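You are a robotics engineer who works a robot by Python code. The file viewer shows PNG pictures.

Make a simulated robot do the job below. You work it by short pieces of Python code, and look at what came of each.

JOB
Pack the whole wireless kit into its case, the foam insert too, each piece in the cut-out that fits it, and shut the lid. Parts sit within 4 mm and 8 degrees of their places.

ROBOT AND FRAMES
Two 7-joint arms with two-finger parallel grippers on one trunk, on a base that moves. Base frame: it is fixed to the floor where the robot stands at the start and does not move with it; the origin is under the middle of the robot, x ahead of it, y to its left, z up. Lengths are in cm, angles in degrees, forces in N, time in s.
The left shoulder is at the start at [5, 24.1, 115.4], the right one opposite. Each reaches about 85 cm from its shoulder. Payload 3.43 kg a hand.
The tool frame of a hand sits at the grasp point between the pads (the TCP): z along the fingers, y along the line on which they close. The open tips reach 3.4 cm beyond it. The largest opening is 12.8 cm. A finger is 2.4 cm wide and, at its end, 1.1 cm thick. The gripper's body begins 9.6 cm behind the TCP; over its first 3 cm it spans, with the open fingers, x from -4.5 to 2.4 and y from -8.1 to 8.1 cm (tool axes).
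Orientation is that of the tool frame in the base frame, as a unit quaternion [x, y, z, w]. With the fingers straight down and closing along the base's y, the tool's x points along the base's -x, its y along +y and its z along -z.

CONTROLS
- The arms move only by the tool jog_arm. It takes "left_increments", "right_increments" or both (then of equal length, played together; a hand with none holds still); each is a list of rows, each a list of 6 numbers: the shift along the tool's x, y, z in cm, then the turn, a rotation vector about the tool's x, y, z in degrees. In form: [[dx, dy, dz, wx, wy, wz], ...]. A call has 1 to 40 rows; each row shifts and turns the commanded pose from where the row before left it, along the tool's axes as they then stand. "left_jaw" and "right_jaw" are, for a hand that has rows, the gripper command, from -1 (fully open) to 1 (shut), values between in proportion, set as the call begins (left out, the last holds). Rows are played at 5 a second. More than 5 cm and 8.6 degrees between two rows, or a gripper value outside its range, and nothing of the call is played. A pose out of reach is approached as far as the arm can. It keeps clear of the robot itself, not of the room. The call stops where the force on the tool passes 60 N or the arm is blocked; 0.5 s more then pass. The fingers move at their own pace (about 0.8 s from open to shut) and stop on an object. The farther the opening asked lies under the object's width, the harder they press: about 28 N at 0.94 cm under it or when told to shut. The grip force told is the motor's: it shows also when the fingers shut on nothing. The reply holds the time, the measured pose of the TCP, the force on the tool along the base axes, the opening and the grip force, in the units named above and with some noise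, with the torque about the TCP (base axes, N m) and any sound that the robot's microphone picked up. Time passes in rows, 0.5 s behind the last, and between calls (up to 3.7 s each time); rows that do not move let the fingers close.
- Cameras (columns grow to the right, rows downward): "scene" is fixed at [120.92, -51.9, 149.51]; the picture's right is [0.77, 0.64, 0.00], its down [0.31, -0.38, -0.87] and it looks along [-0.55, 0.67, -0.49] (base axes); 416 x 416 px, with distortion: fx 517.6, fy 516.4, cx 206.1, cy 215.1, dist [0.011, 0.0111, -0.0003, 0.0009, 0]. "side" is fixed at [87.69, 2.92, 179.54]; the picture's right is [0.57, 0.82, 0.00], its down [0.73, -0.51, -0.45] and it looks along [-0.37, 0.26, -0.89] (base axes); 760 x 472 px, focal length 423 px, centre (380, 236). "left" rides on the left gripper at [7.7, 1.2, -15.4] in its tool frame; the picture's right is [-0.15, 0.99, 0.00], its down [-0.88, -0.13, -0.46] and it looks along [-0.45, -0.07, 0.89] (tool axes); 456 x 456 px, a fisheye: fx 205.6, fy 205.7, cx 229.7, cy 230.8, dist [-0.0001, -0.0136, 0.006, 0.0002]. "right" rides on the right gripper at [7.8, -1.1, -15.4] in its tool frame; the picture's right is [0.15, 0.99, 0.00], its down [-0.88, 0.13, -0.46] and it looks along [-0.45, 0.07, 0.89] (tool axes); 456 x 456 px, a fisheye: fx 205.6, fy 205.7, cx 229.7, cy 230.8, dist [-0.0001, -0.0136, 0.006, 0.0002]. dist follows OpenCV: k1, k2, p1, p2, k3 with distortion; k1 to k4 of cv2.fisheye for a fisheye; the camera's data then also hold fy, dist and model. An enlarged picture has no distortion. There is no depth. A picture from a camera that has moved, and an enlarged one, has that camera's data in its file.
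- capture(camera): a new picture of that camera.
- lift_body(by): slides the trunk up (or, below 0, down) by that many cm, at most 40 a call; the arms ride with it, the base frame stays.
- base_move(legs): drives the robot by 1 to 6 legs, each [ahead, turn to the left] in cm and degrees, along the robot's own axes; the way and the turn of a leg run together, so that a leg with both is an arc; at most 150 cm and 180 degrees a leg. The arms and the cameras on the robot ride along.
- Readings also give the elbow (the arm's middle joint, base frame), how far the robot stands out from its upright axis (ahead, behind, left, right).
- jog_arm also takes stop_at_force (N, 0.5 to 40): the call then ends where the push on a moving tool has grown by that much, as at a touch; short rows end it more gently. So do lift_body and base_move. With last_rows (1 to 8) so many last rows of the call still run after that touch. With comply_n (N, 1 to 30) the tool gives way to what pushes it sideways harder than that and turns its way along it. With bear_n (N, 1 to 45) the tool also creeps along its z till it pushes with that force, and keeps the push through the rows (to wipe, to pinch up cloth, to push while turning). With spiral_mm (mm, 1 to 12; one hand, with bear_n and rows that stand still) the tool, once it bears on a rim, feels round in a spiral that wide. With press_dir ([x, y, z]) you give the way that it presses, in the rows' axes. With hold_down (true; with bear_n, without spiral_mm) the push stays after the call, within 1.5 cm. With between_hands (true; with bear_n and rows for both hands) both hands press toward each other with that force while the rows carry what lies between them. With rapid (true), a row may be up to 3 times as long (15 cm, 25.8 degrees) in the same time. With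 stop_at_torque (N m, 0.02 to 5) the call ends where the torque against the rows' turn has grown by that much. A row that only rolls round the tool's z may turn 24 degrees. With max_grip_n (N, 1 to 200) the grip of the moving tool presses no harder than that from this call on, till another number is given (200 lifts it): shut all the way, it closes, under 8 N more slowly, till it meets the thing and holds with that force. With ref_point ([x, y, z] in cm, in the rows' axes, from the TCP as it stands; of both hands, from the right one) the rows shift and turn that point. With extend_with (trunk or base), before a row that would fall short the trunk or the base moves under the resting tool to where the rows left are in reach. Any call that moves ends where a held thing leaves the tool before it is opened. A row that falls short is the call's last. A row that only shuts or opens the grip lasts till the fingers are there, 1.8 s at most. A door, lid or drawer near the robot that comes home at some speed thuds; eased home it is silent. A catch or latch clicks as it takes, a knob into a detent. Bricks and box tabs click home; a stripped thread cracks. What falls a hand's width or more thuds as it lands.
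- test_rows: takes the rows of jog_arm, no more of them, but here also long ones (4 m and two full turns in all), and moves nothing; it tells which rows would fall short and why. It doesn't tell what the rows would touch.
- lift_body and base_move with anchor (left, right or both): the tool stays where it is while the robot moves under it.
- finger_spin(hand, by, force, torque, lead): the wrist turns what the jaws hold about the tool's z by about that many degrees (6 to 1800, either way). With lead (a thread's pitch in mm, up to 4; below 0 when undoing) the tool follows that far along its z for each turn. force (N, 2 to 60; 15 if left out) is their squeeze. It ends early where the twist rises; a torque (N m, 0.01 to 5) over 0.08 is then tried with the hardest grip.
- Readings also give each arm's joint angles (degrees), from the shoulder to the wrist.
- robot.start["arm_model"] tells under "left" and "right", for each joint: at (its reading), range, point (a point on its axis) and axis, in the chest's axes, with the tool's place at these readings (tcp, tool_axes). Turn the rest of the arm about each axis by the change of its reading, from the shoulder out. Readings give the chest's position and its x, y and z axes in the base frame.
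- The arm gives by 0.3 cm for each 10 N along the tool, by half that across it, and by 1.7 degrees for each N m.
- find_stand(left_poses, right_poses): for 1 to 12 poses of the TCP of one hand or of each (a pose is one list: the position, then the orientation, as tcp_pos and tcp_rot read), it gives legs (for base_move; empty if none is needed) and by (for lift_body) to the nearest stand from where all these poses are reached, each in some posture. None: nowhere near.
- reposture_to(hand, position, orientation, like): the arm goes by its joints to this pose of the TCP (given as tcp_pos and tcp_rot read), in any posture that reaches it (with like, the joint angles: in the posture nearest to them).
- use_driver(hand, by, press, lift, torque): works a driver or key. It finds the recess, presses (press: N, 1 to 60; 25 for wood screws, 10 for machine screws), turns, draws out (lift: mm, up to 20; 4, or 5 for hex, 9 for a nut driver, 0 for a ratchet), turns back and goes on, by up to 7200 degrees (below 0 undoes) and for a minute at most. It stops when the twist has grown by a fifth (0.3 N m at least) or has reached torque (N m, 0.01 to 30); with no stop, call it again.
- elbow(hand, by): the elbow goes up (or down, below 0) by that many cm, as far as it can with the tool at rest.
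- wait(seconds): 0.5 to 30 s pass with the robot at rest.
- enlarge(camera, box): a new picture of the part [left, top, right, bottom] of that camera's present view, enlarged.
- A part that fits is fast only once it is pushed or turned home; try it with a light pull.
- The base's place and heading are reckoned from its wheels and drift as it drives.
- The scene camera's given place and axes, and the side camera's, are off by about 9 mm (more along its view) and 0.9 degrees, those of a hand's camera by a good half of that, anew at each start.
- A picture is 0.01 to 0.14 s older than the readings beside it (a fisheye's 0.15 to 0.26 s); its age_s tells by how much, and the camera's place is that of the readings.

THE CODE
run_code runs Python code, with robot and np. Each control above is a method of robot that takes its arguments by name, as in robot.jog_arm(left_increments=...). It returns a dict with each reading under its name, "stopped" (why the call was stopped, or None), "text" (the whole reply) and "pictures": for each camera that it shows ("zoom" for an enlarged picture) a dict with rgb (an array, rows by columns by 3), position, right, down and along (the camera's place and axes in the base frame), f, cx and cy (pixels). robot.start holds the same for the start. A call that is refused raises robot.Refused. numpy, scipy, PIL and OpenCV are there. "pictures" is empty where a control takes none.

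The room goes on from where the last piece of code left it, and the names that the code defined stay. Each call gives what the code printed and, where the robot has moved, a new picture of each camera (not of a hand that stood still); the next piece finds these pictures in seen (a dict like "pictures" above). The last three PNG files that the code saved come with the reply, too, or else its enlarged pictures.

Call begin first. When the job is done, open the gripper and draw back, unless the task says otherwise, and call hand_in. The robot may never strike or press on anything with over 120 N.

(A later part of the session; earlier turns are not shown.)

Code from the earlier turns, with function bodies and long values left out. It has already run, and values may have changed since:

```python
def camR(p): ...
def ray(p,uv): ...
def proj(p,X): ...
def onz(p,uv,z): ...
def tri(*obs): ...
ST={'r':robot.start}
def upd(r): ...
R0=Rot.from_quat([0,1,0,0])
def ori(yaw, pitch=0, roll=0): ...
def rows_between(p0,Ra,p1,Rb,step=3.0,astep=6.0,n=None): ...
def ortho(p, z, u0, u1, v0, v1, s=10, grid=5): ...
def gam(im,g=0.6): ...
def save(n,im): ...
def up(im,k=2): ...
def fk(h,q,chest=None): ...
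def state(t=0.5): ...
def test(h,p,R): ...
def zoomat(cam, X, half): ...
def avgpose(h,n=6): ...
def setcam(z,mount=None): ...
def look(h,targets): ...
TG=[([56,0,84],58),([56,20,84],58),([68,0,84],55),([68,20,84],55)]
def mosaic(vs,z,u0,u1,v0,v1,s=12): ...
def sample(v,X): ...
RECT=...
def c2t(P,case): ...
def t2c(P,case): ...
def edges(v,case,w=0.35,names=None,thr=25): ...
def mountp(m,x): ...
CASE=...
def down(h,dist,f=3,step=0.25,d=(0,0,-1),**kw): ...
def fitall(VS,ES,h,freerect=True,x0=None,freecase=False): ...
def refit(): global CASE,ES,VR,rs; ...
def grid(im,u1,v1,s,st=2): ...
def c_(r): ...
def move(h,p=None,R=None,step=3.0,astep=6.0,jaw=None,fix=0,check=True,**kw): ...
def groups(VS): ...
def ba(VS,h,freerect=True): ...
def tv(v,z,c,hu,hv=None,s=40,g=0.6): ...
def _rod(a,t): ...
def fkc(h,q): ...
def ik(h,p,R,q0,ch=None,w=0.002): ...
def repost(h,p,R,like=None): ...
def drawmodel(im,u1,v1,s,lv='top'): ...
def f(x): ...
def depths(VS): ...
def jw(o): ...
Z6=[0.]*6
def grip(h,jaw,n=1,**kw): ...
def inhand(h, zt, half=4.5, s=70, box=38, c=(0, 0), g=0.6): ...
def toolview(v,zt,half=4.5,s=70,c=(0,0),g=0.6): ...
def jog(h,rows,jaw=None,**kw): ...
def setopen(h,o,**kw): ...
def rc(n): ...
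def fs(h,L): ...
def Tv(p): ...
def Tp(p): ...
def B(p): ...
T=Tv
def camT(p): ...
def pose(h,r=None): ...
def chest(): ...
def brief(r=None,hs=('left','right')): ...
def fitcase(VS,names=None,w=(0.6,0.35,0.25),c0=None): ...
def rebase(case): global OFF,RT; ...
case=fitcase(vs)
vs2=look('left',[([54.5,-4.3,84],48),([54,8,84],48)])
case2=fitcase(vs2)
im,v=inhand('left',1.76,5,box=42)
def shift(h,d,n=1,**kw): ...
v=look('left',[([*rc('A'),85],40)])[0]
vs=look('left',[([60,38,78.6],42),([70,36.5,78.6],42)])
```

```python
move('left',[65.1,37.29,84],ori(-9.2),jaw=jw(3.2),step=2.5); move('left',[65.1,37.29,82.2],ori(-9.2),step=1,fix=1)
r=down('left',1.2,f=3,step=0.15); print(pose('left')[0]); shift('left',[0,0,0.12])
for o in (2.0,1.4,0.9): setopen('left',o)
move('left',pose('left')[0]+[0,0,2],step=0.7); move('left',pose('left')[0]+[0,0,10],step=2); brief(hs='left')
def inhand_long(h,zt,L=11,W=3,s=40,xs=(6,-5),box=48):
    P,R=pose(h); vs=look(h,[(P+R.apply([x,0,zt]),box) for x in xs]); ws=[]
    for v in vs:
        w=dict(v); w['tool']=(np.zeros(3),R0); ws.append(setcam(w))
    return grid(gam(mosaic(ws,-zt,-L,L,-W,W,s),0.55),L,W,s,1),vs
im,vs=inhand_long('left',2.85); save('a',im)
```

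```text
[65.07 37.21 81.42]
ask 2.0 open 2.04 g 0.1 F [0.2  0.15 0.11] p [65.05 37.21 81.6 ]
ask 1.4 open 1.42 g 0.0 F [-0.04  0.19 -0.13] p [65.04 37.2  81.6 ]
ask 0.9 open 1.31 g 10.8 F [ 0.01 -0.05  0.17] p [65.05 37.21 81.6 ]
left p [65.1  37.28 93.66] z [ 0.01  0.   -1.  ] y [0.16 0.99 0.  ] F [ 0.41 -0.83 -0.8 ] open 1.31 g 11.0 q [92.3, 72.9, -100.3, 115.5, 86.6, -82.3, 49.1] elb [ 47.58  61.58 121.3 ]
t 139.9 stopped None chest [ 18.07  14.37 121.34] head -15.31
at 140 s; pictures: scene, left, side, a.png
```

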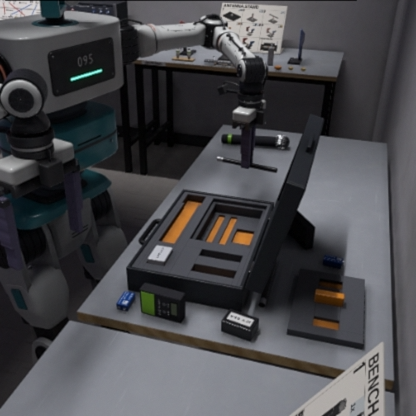

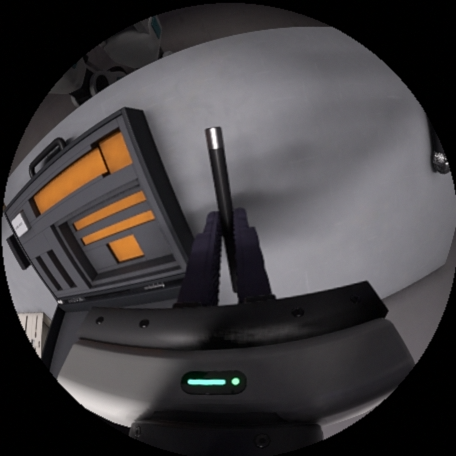

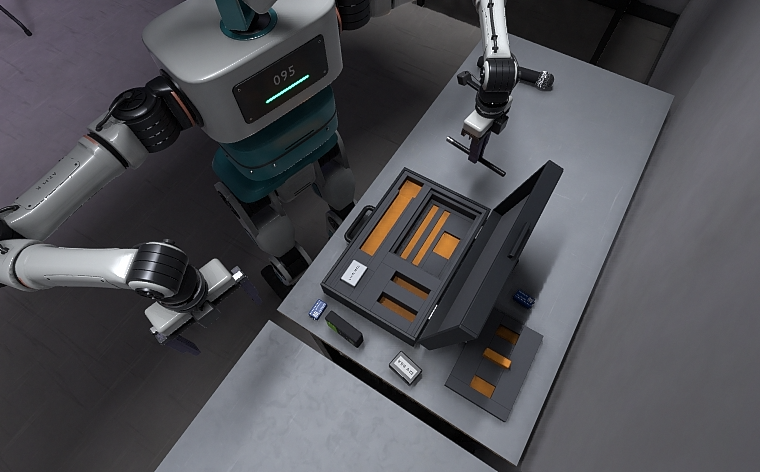

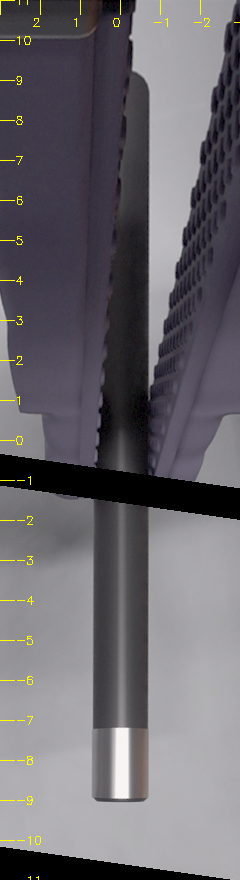

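```python
move('left',[62,24,94],ori(-90+CASE[2]),step=2,astep=5)
vs=look('left',TG); case=fitcase(vs)
c=rc('ant2'); print(c)
move('left',[c[0],c[1]-0.05,88.5],ori(-90+CASE[2]),step=2); move('left',[c[0],c[1]-0.05,84.8],ori(-90+CASE[2]),step=1,fix=1,stop_at_force=4); brief(hs='left')
vs=look('left',[([c[0],c[1]+7,80],42),([c[0],c[1]-6,80],42)]); case=fitcase(vs,['ant1','ant2','B'])
za=pose('left')[0][2]-2.93
save('a',np.vstack([grid(drawmodel(gam(mosaic(vs,z,59,69,5,28,s=50),0.55),69,28,50,'floor'),69,28,50,1) for z in (79.9,za)]))
```

```text
case delta [-0.04  0.02 -0.12] n 157 32 mad 0.021
[64.98 16.23]
left p [64.85 16.06 84.79] z [-0.  0. -1.] y [ 1.  0. -0.] F [1.16 0.92 0.2 ] open 1.31 g 10.4 q [81.5, 33.4, -103.3, 97.6, 80.4, -73.3, -8.1] elb [ 58.81  44.4  117.4 ]
t 148.5 stopped None chest [ 18.03  14.35 121.63] head -15.31
case delta [-0.24 -0.1  -0.3 ] n 64 10 mad 0.014
at 149 s; pictures: scene, left, side, a.png
```

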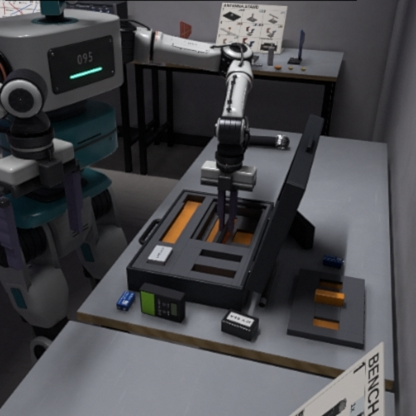

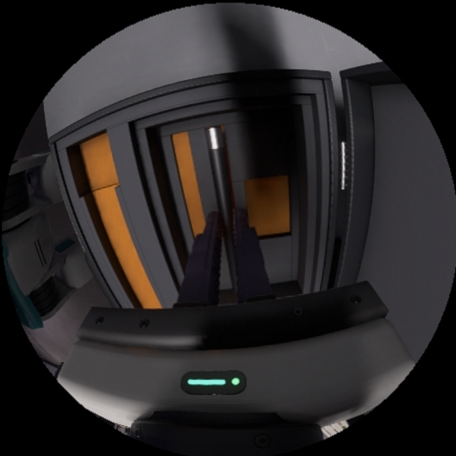

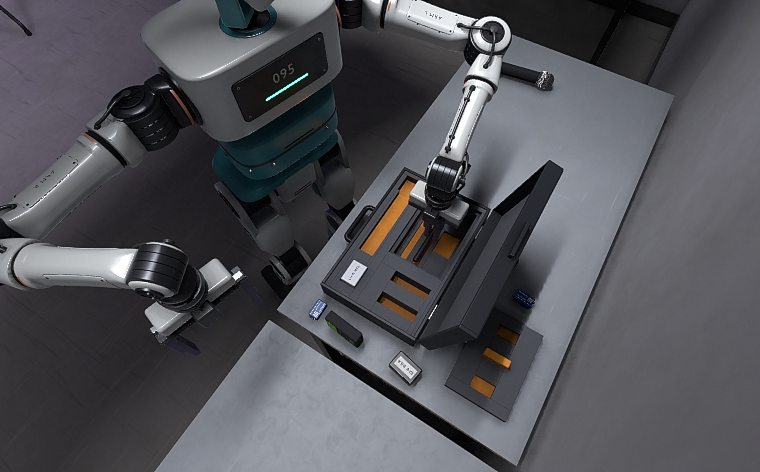

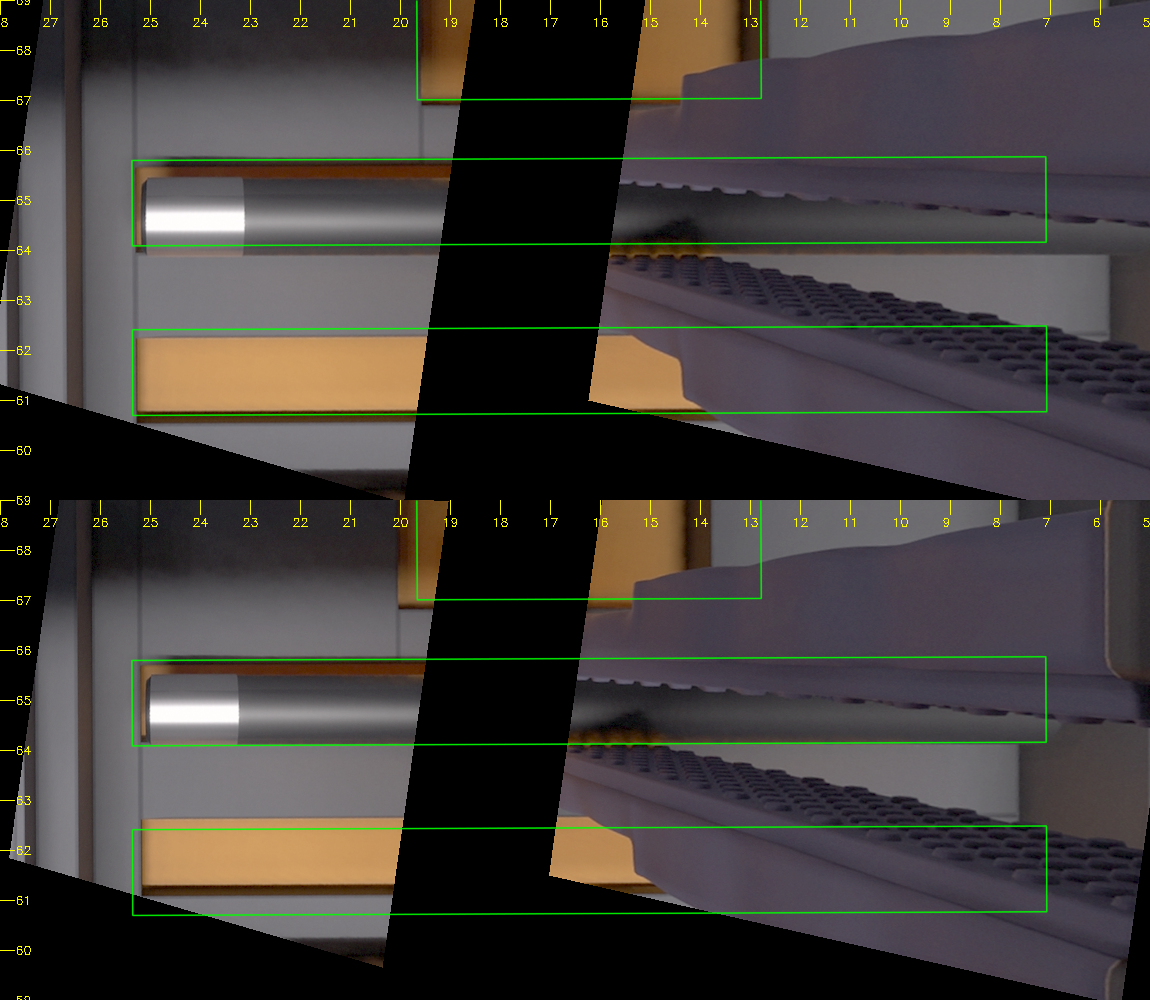

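```python
shift('left',[0.02,0.03,0])
r=down('left',2.0,f=3,step=0.15); brief(hs='left')
if pose('left')[0][2]<83.45:
    shift('left',[0,0,0.06])
    setopen('left',1.9); move('left',pose('left')[0]+[0,0,2],step=0.7); move('left',pose('left')[0]+[0,0,8],step=2)
    move('left',[65,10,96],jaw=-1)
vs=look('left',[([c[0],c[1]+5,80],42),([c[0],c[1]-5,80],42)])
save('a',np.vstack([grid(drawmodel(gam(mosaic(vs,z,59,69,5,28,s=50),0.55),69,28,50,'floor'),69,28,50,1) for z in (79.9,80.15)]))
```

```text
left p [64.96 16.22 83.48] z [ 0.  0. -1.] y [1. 0. 0.] F [-1.63  0.27  0.9 ] open 1.31 g 10.3 q [80.1, 33.1, -103.6, 96.5, 79.3, -72.3, -8.5] elb [ 58.8   44.03 116.78]
t 152.2 stopped stopped in row 11 (left hand): the force on the tool changed by as much as was asked; the commanded pose now lies on the row's line, as far along as the tool got chest [ 18.02  14.35 121.62] head -15.31
at 153 s; pictures: scene, left, side, a.png
```

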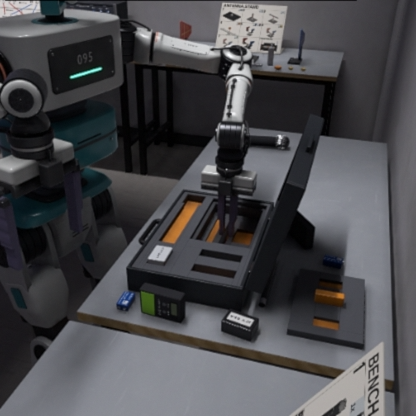

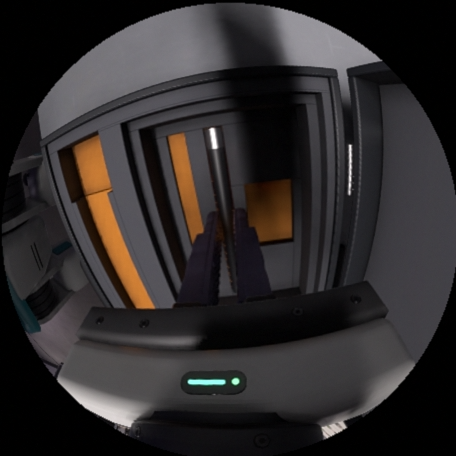

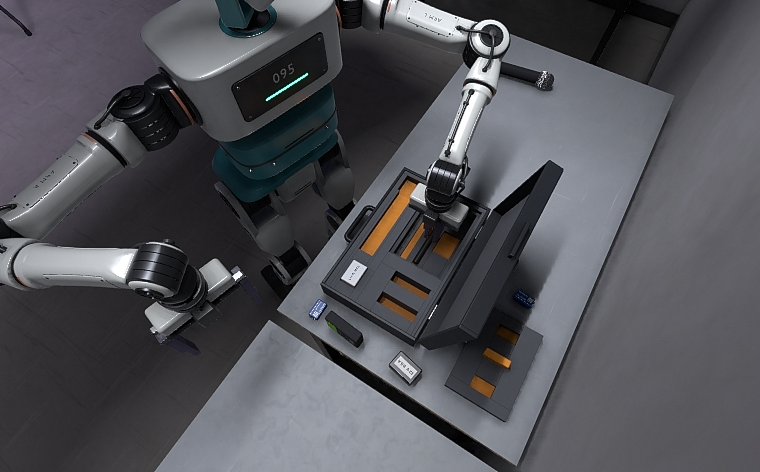

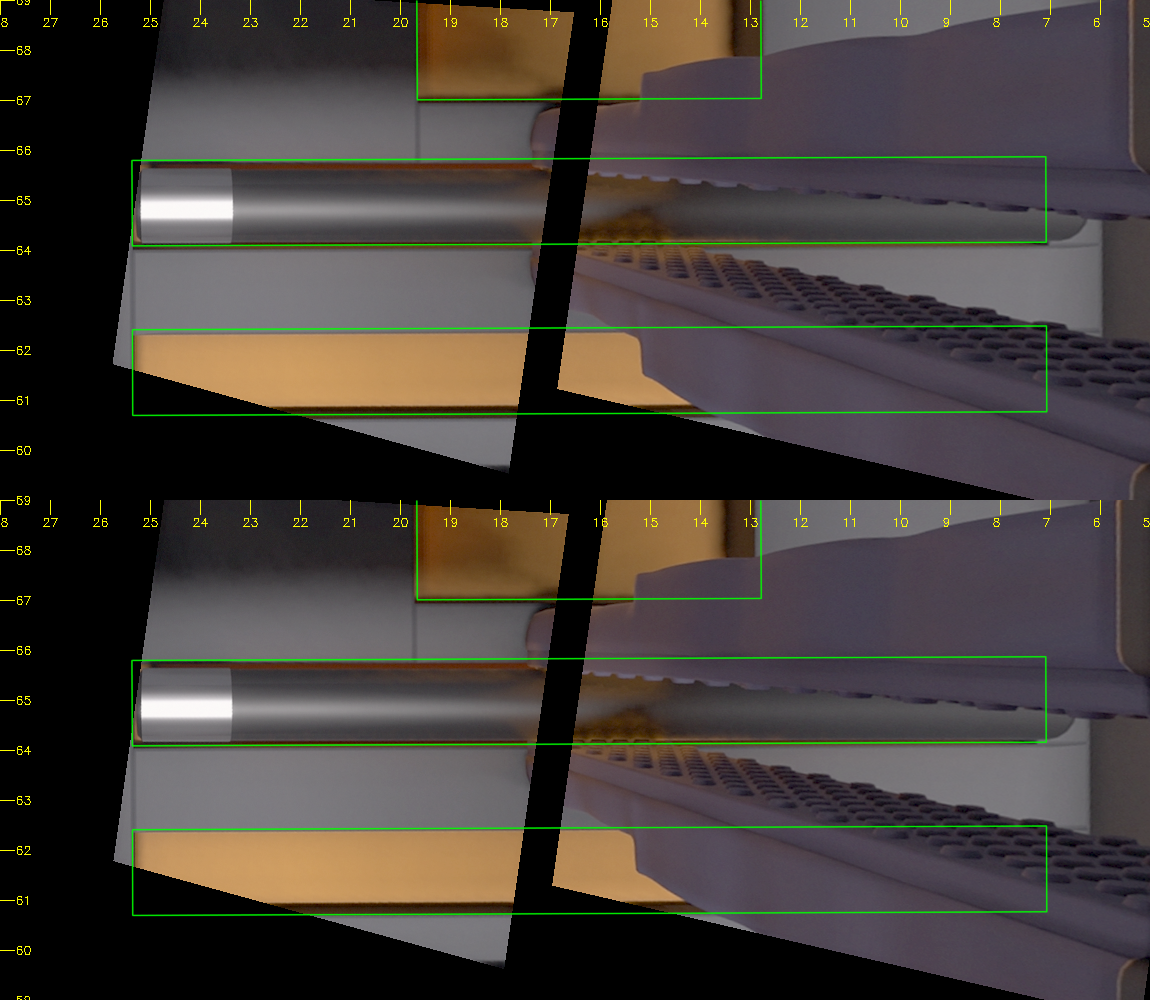

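```python
r=jog('left',[[0,0,0.06,0,0,0],Z6,Z6,Z6]); print(pose('left')[0],T(r['left_wrist_force']),T(r['left_moment']))
shift('left',[0,0,0.1])
setopen('left',1.9); move('left',pose('left')[0]+[0,0,2],step=0.7); move('left',pose('left')[0]+[0,0,8],step=2)
move('left',[64,8,96],jaw=-1)
vs=look('left',[([c[0],c[1]+5,80],42),([c[0],c[1]-5,80],42)]); fitcase(vs,['ant1','B'])
save('a',np.vstack([grid(drawmodel(gam(mosaic(vs,z,59,69,5,28,s=50),0.55),69,28,50,'floor'),69,28,50,1) for z in (79.9,80.15)]))
z=zoomat('side',[65,16,80],36); save('b',gam(z['rgb']))
```

```text
[64.97 16.22 83.48] [0.53 0.21 0.2 ] [-0.02 -0.02 -0.02]
ask 1.9 open 1.92 g 0.0 F [-0.1   0.32 -0.06] p [64.97 16.22 83.48]
case delta [-0.04 -0.07  0.06] n 126 15 mad 0.011
at 160 s; pictures: scene, left, side, a.png, b.png
```

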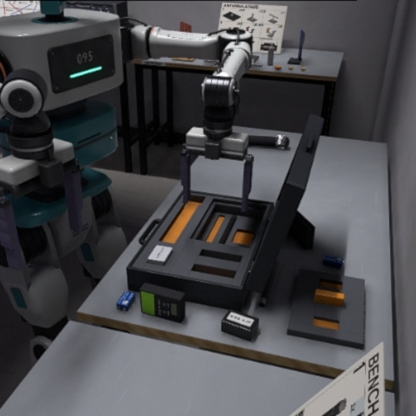

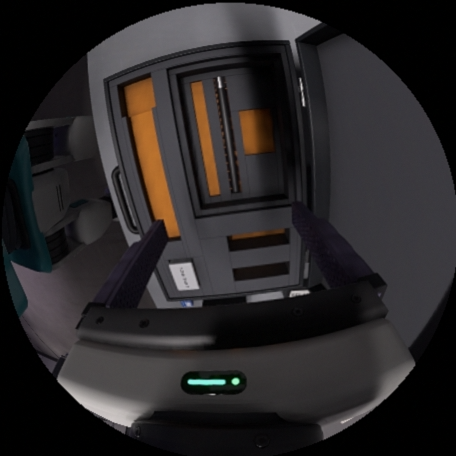

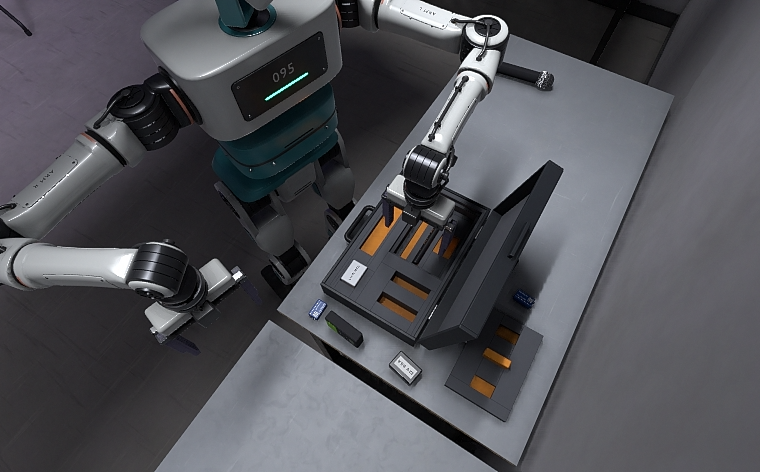

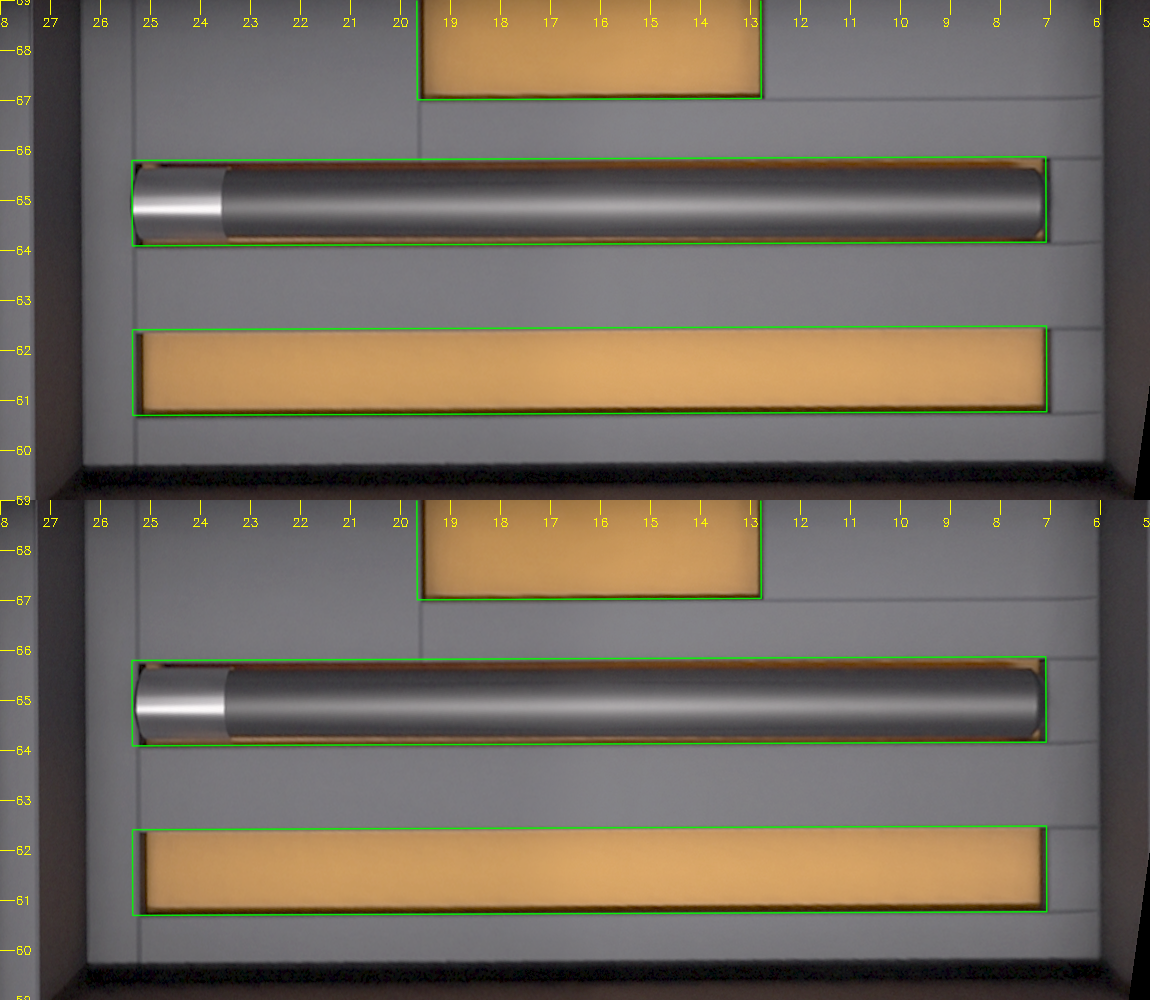

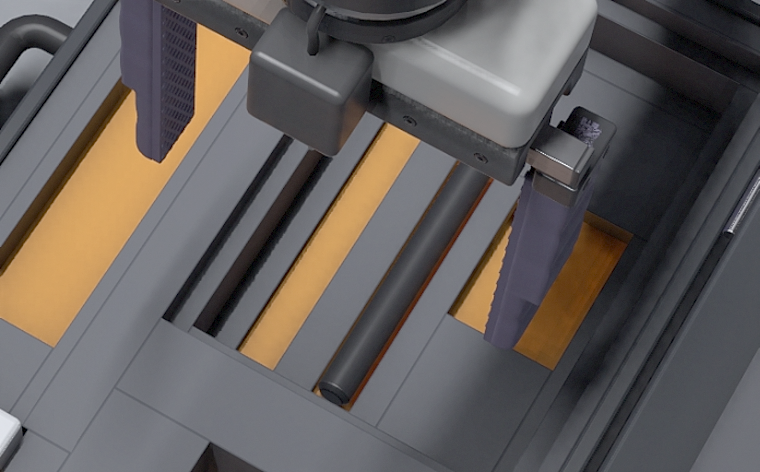

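```python
move('left',[60,36,97],ori(-20)); 
q=ST['r']['left_joint angles']
for p,y in [([61,81,83],0),([61,81,83],-180),([53.7,15,87],90),([53.7,15,87],-90)]:
    q0=list(q); q0[6]=np.clip(70+y,-160,160); print(p,y,ik('left',p,ori(y),q0)[:3])
move('left',[60,76,97],ori(0)); brief(hs='left')
M1=look('left',[([53,82,80],42),([66,82,80],42)])
move('left',[62,72,96],ori(70)); brief(hs='left')
M2=look('left',[([53,82,80],42),([66,82,80],42)])
save('a',np.hstack([grid(gam(mosaic(vs,80.1,46,74,75,89,s=36),0.6),74,89,36,1) for vs in (M1,M2)]))
```

```text
[61, 81, 83] 0 (array([  74.76,   89.7 , -113.45,   50.43,  116.96,  -61.12,  -30.96]), 0.0045815893358882856, array([ 39.02,  65.73, 120.3 ]))
[61, 81, 83] -180 (array([  37.4 ,   99.15,  -79.44,   81.45,   89.96,  -47.55, -170.  ]), 8.504998459434823, array([ 35.87,  66.52, 124.2 ]))
[53.7, 15, 87] 90 (array([  34.06,   25.4 ,  -51.84,  118.66,   47.16, -113.  ,  170.  ]), 1.5508000144710843, array([48.78, 43.24, 98.53]))
[53.7, 15, 87] -90 (array([ 77.86,  33.46, -99.02, 119.25,  73.29, -81.5 ,  13.21]), 0.0007919684433461212, array([ 58.6 ,  44.24, 115.61]))
left p [60.15 75.93 97.19] z [-0.  0. -1.] y [-0.  1.  0.] F [ 0.47 -0.42 -0.3 ] open 12.78 g 0.1 q [91.3, 105.4, -91.7, 77.3, 89.6, -89.5, -12.9] elb [ 31.39  67.33 120.91]
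t 165.6 stopped None chest [ 18.16  14.36 121.2 ] head -15.31
left p [62.02 72.13 95.86] z [-0.01 -0.01 -1.  ] y [-0.94  0.34  0.  ] F [0.04 0.09 0.3 ] open 12.78 g 0.0 q [87.7, 103.2, -90.8, 82.2, 91.4, -87.4, 64.1] elb [ 32.53  67.18 121.04]
t 168.9 stopped None chest [ 18.12  14.34 120.89] head -15.31
at 169 s; pictures: scene, left, side, a.png
```

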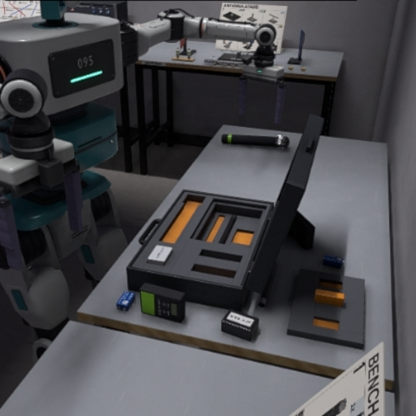

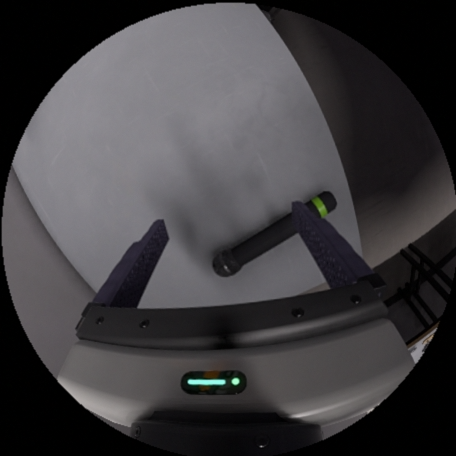

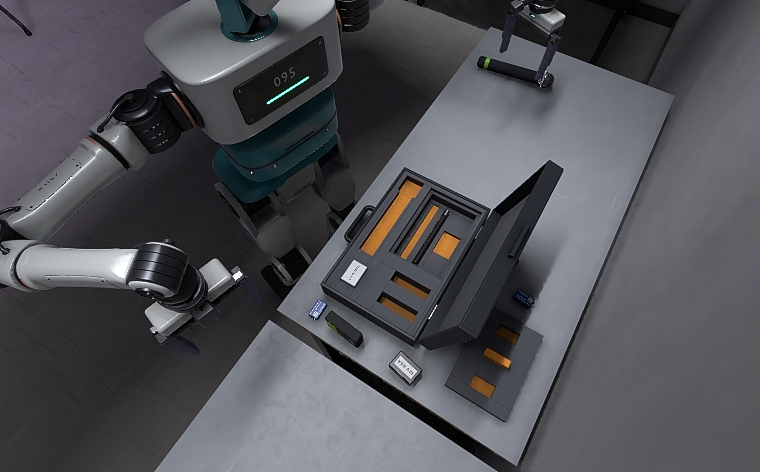

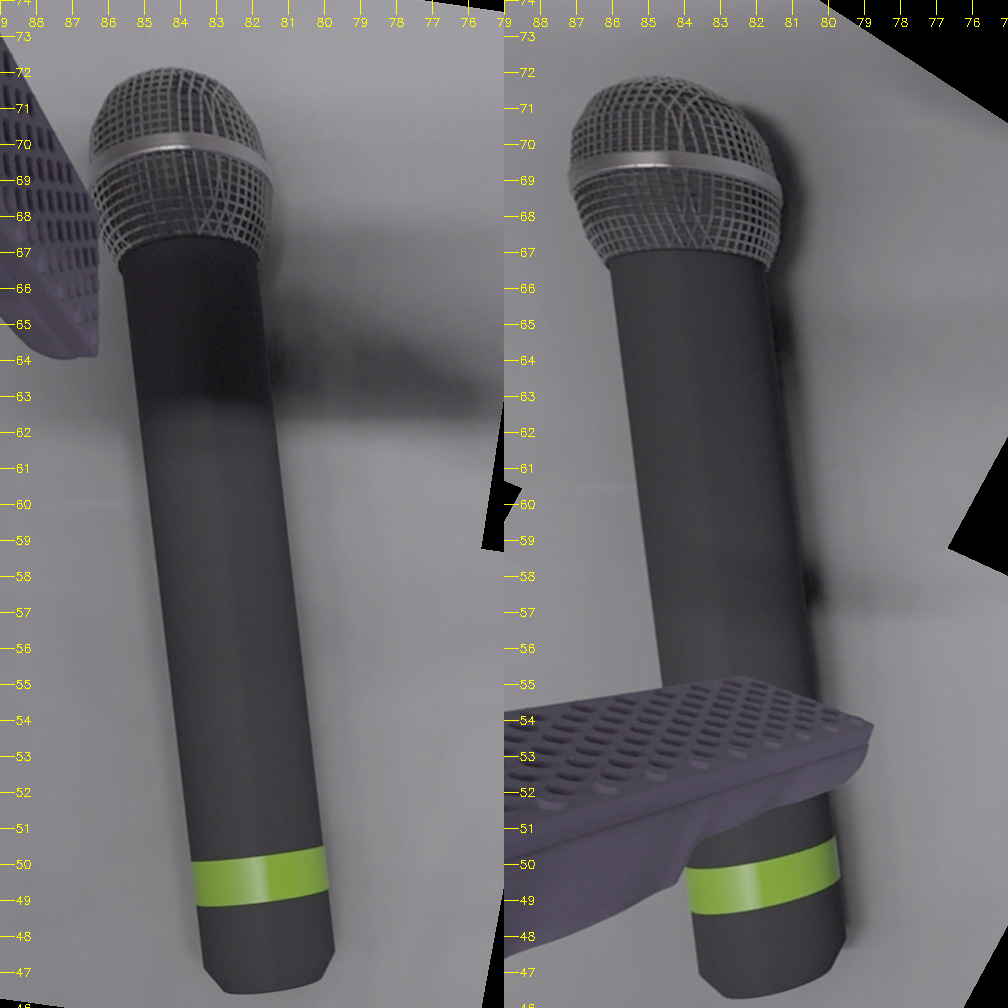

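```python
Rm=ori(186.5,-1.73); print(Rm.as_matrix()[:,0])
move('left',[59.5,82.95,93],ori(130),jaw=jw(6)); move('left',[59.5,82.95,90],Rm); brief(hs='left')
M3=look('left',[([53,82,80],42),([66,83,80],46)])
save('a',grid(gam(mosaic(M3,80.15,46,74,75,89,s=36),0.6),74,89,36,1))
print(test('left',[59.5,82.95,82.97],Rm)['text'])
```

```text
[0.99 0.11 0.03]
left p [59.56 82.86 89.91] z [ 0.03  0.   -1.  ] y [ 0.11 -0.99  0.  ] F [-0.22  0.75 -0.3 ] open 5.97 g 0.1 q [79.6, 99.6, -98.9, 56.9, 103.1, -73.2, 157.0] elb [ 34.27  66.82 120.85]
t 177.2 stopped None chest [ 18.15  14.46 120.64] head -15.31
every row is in reach
at 178 s; pictures: scene, left, side, a.png
```

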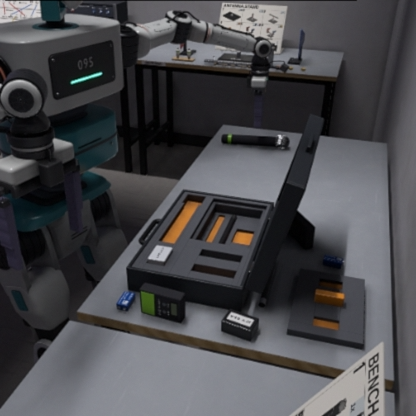

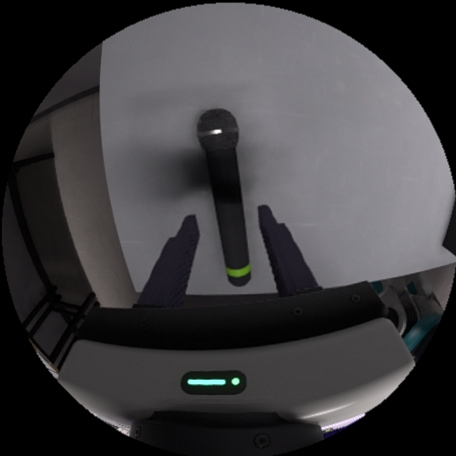

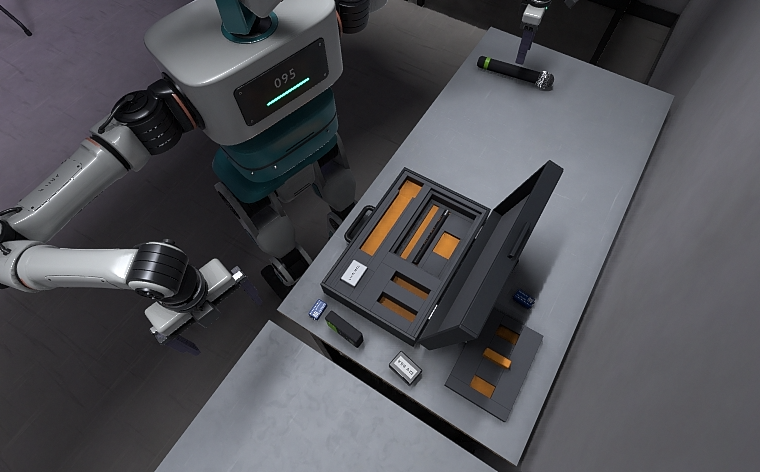

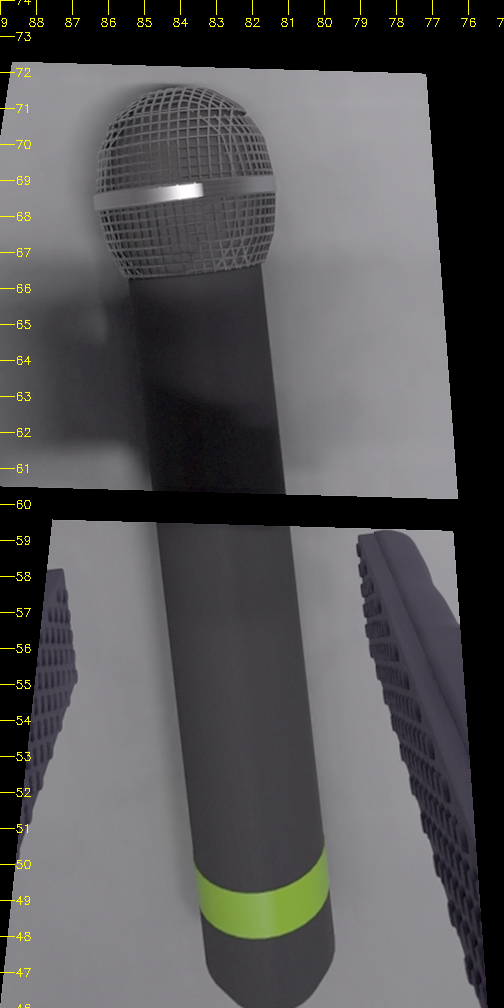

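```python
Rm=ori(186.35,-1.73)
move('left',[59.5,82.83,84.5],Rm,step=2); move('left',[59.5,82.83,82.9],Rm,step=0.8,fix=1); brief(hs='left')
for o in (4.6,3.8,3.3,2.95): setopen('left',o)
move('left',pose('left')[0]+[0,0,1.5],step=0.4); setopen('left',2.95); print(T(ST['r']['left_moment']))
move('left',[58,76,93],ori(180),step=1.5); brief(hs='left')
im,vs=inhand_long('left',2.73,L=14,W=4,s=34,xs=(8,0,-8),box=54); save('a',im)
z=zoomat('scene',pose('left')[0]+[0,0,-2],50); save('b',up(gam(z['rgb'])))
```

```text
left p [59.6  82.76 82.99] z [ 0.03  0.   -1.  ] y [ 0.1  -0.99  0.  ] F [-0.53 -0.21  0.1 ] open 5.97 g 0.1 q [72.5, 92.4, -112.5, 50.5, 119.8, -59.1, 151.0] elb [ 37.54  66.08 120.4 ]
t 180.0 stopped None chest [ 18.    14.31 121.31] head -15.31
ask 4.6 open 5.06 g 0.0 F [ 0.17  0.04 -0.04] p [59.58 82.76 83.02]
ask 3.8 open 3.79 g 0.8 F [-0.04  0.14  0.03] p [59.57 82.76 83.02]
ask 3.3 open 3.63 g 10.3 F [-0.03  0.28  0.21] p [59.58 82.76 83.03]
ask 2.95 open 3.62 g 16.1 F [-0.09  0.16 -0.02] p [59.58 82.76 83.03]
ask 2.95 open 3.62 g 16.2 F [ 0.02 -0.12 -2.3 ] p [59.52 82.78 84.55]
[0.01 0.01 0.02]
left p [58.06 76.03 93.06] z [-0. -0. -1.] y [-0. -1.  0.] F [ 0.22 -0.75 -2.3 ] open 3.62 g 16.1 q [77.0, 108.2, -91.0, 80.2, 96.4, -77.6, 166.7] elb [ 30.06  67.41 122.9 ]
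t 189.4 stopped None chest [ 18.13  14.48 121.12] head -15.31
at 190 s; pictures: scene, left, side, a.png, b.png
```

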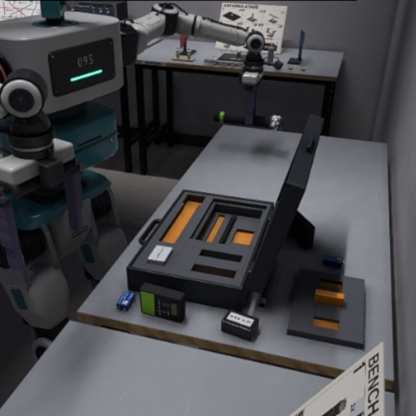

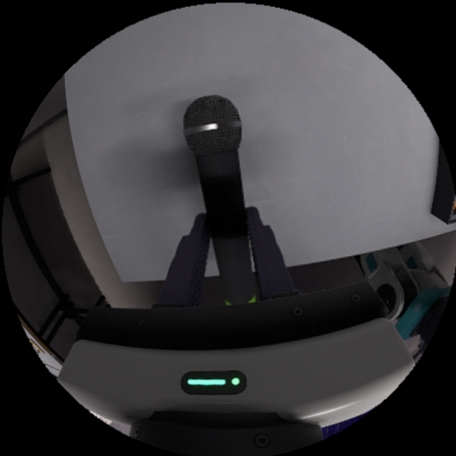

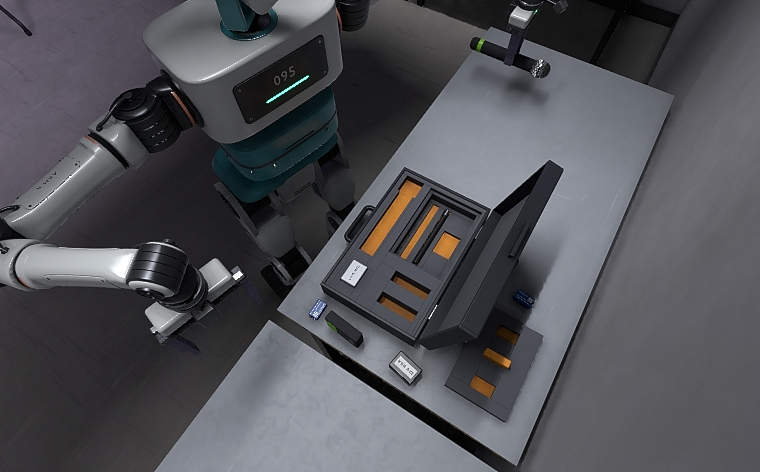

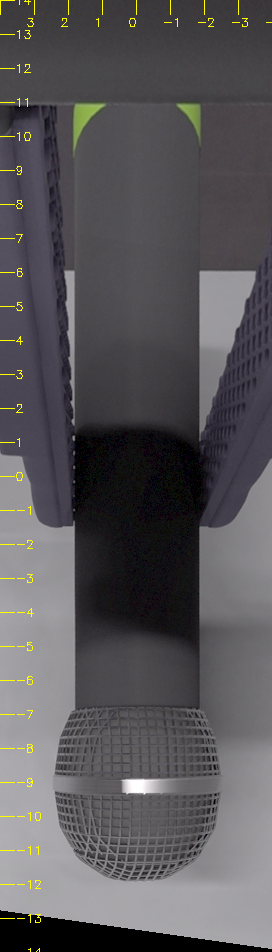

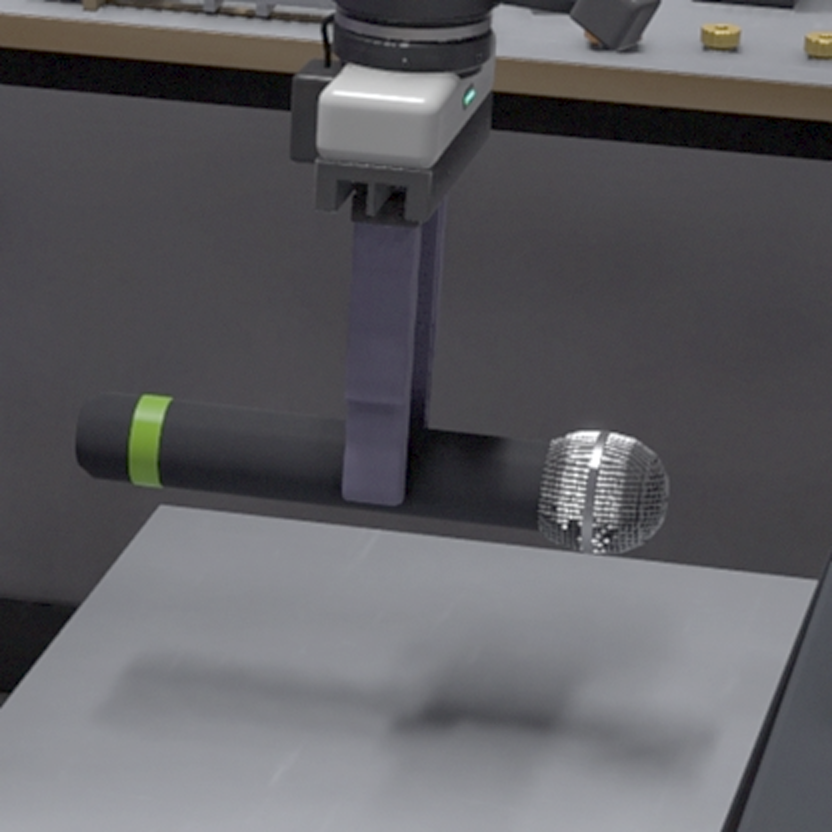

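```python
for p,y in [([58,66,94],100),([58,57,94],10),([58,44,94],-75),([59,18,94],-90)]:
    move('left',p,ori(y),step=1.5,astep=5)
brief(hs='left')
vs=look('left',[([54,24,84],45),([54,8,84],45),([64,22,80],40)]); case=fitcase(vs)
um=c2t([(RECT['micb'][0][0]+RECT['micb'][0][1])/2,15.25,0],CASE); print(um)
move('left',[um[0],um[1],89.8],ori(-90+CASE[2]),step=1.5,fix=1); brief(hs='left')
vs=look('left',[([um[0],um[1]+9,85],48),([um[0],um[1],85],48),([um[0],um[1]-8,85],42)])
za=pose('left')[0][2]-2.8
save('a',np.vstack([grid(drawmodel(gam(mosaic(vs,z,49,59,0,30,s=42),0.55),59,30,42),59,30,42,1) for z in (83.9,za)]))
```

```text
left p [58.8  18.12 94.01] z [ 0. -0. -1.] y [ 1. -0.  0.] F [-0.13 -0.81 -3.  ] open 3.62 g 16.5 q [82.0, 41.2, -88.0, 118.0, 83.1, -89.9, 1.9] elb [ 57.41  48.09 118.13]
t 205.5 stopped None chest [ 18.08  14.38 121.23] head -15.31
case delta [-0.01  0.09 -0.23] n 88 27 mad 0.015
[53.7  15.22  0.  ]
left p [53.76 15.34 89.78] z [-0.    0.01 -1.  ] y [ 1.    0.01 -0.  ] F [ 0.29  0.42 -2.  ] open 3.62 g 16.7 q [76.8, 34.4, -91.9, 121.4, 75.9, -88.1, 13.3] elb [ 58.64  44.83 114.99]
t 207.8 stopped None chest [ 18.09  14.38 121.24] head -15.31
at 208 s; pictures: scene, left, side, a.png
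```

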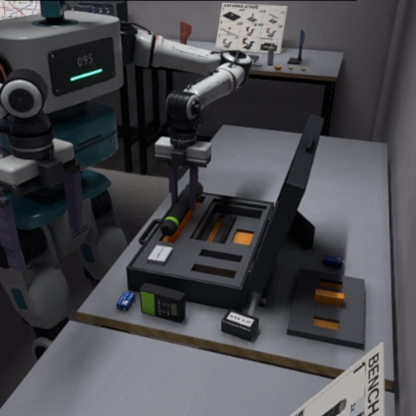

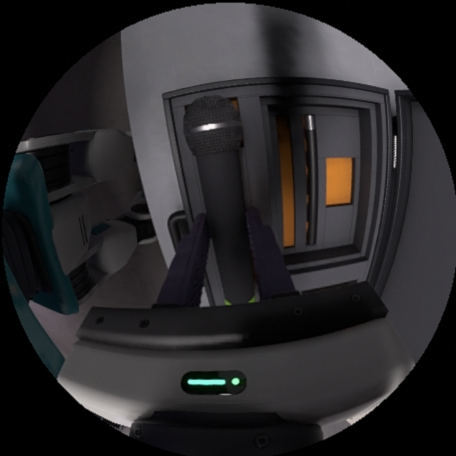

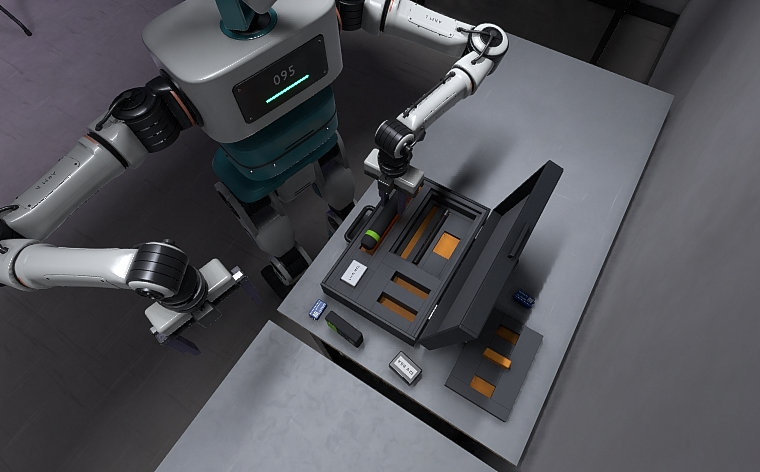

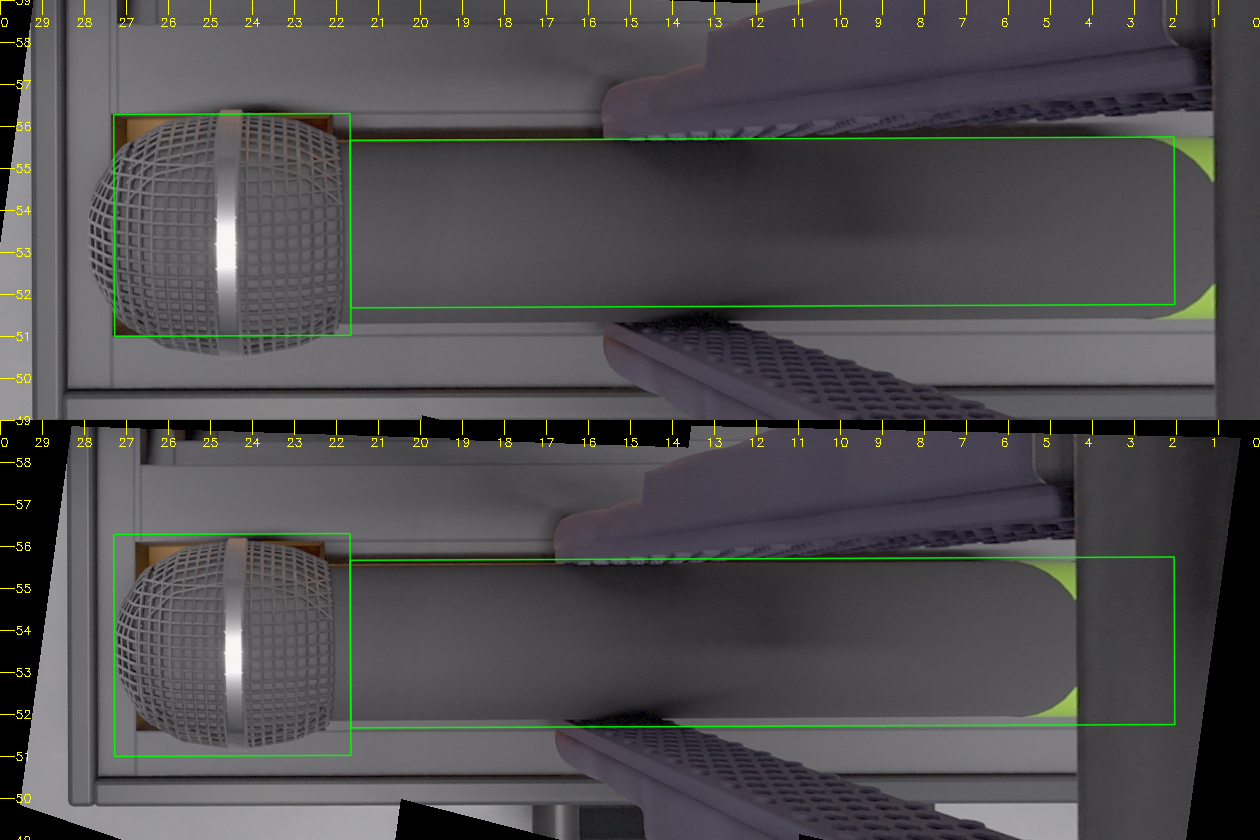

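```python
shift('left',[-0.05,-0.06,0]); jog('left',[[0,0,0,0,0,0.2]])
r=down('left',2.9,f=3,step=0.15); brief(hs='left'); print(T(r['left_moment']))
r=jog('left',[[0,0,0.06,0,0,0],Z6,Z6,Z6]); print(pose('left')[0],T(r['left_wrist_force']),T(r['left_moment']))
if pose('left')[0][2]<87.55:
    shift('left',[0,0,0.1])
    setopen('left',4.3); move('left',pose('left')[0]+[0,0,3],step=1); move('left',[55,8,97],step=2,jaw=-1)
vs=look('left',[([um[0],22,85],45),([um[0],14,85],45),([um[0],6,85],45)])
save('a',np.vstack([grid(drawmodel(gam(mosaic(vs,z,49,59,0,30,s=42),0.55),59,30,42),59,30,42,1) for z in (83.9,)]))
z=zoomat('side',[54,14,84],50); save('b',gam(z['rgb']))
```

```text
left p [53.67 15.16 87.39] z [-0.    0.01 -1.  ] y [ 1. -0. -0.] F [-0.24 -0.55 -2.6 ] open 3.62 g 16.7 q [74.3, 34.1, -93.8, 119.9, 72.5, -86.1, 12.2] elb [ 58.39  44.5  114.05]
t 213.4 stopped stopped in row 19 (left hand): the force on the tool changed by as much as was asked; the commanded pose now lies on the row's line, as far along as the tool got chest [ 18.09  14.37 121.23] head -15.31
[ 0.02 -0.04 -0.02]
[53.69 15.16 87.38] [-0.35 -0.06 -0.6 ] [-0.07 -0.   -0.02]
ask 4.3 open 4.33 g 0.1 F [-0.04  0.15 -0.68] p [53.73 15.19 87.31]
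at 219 s; pictures: scene, left, side, a.png, b.png
```

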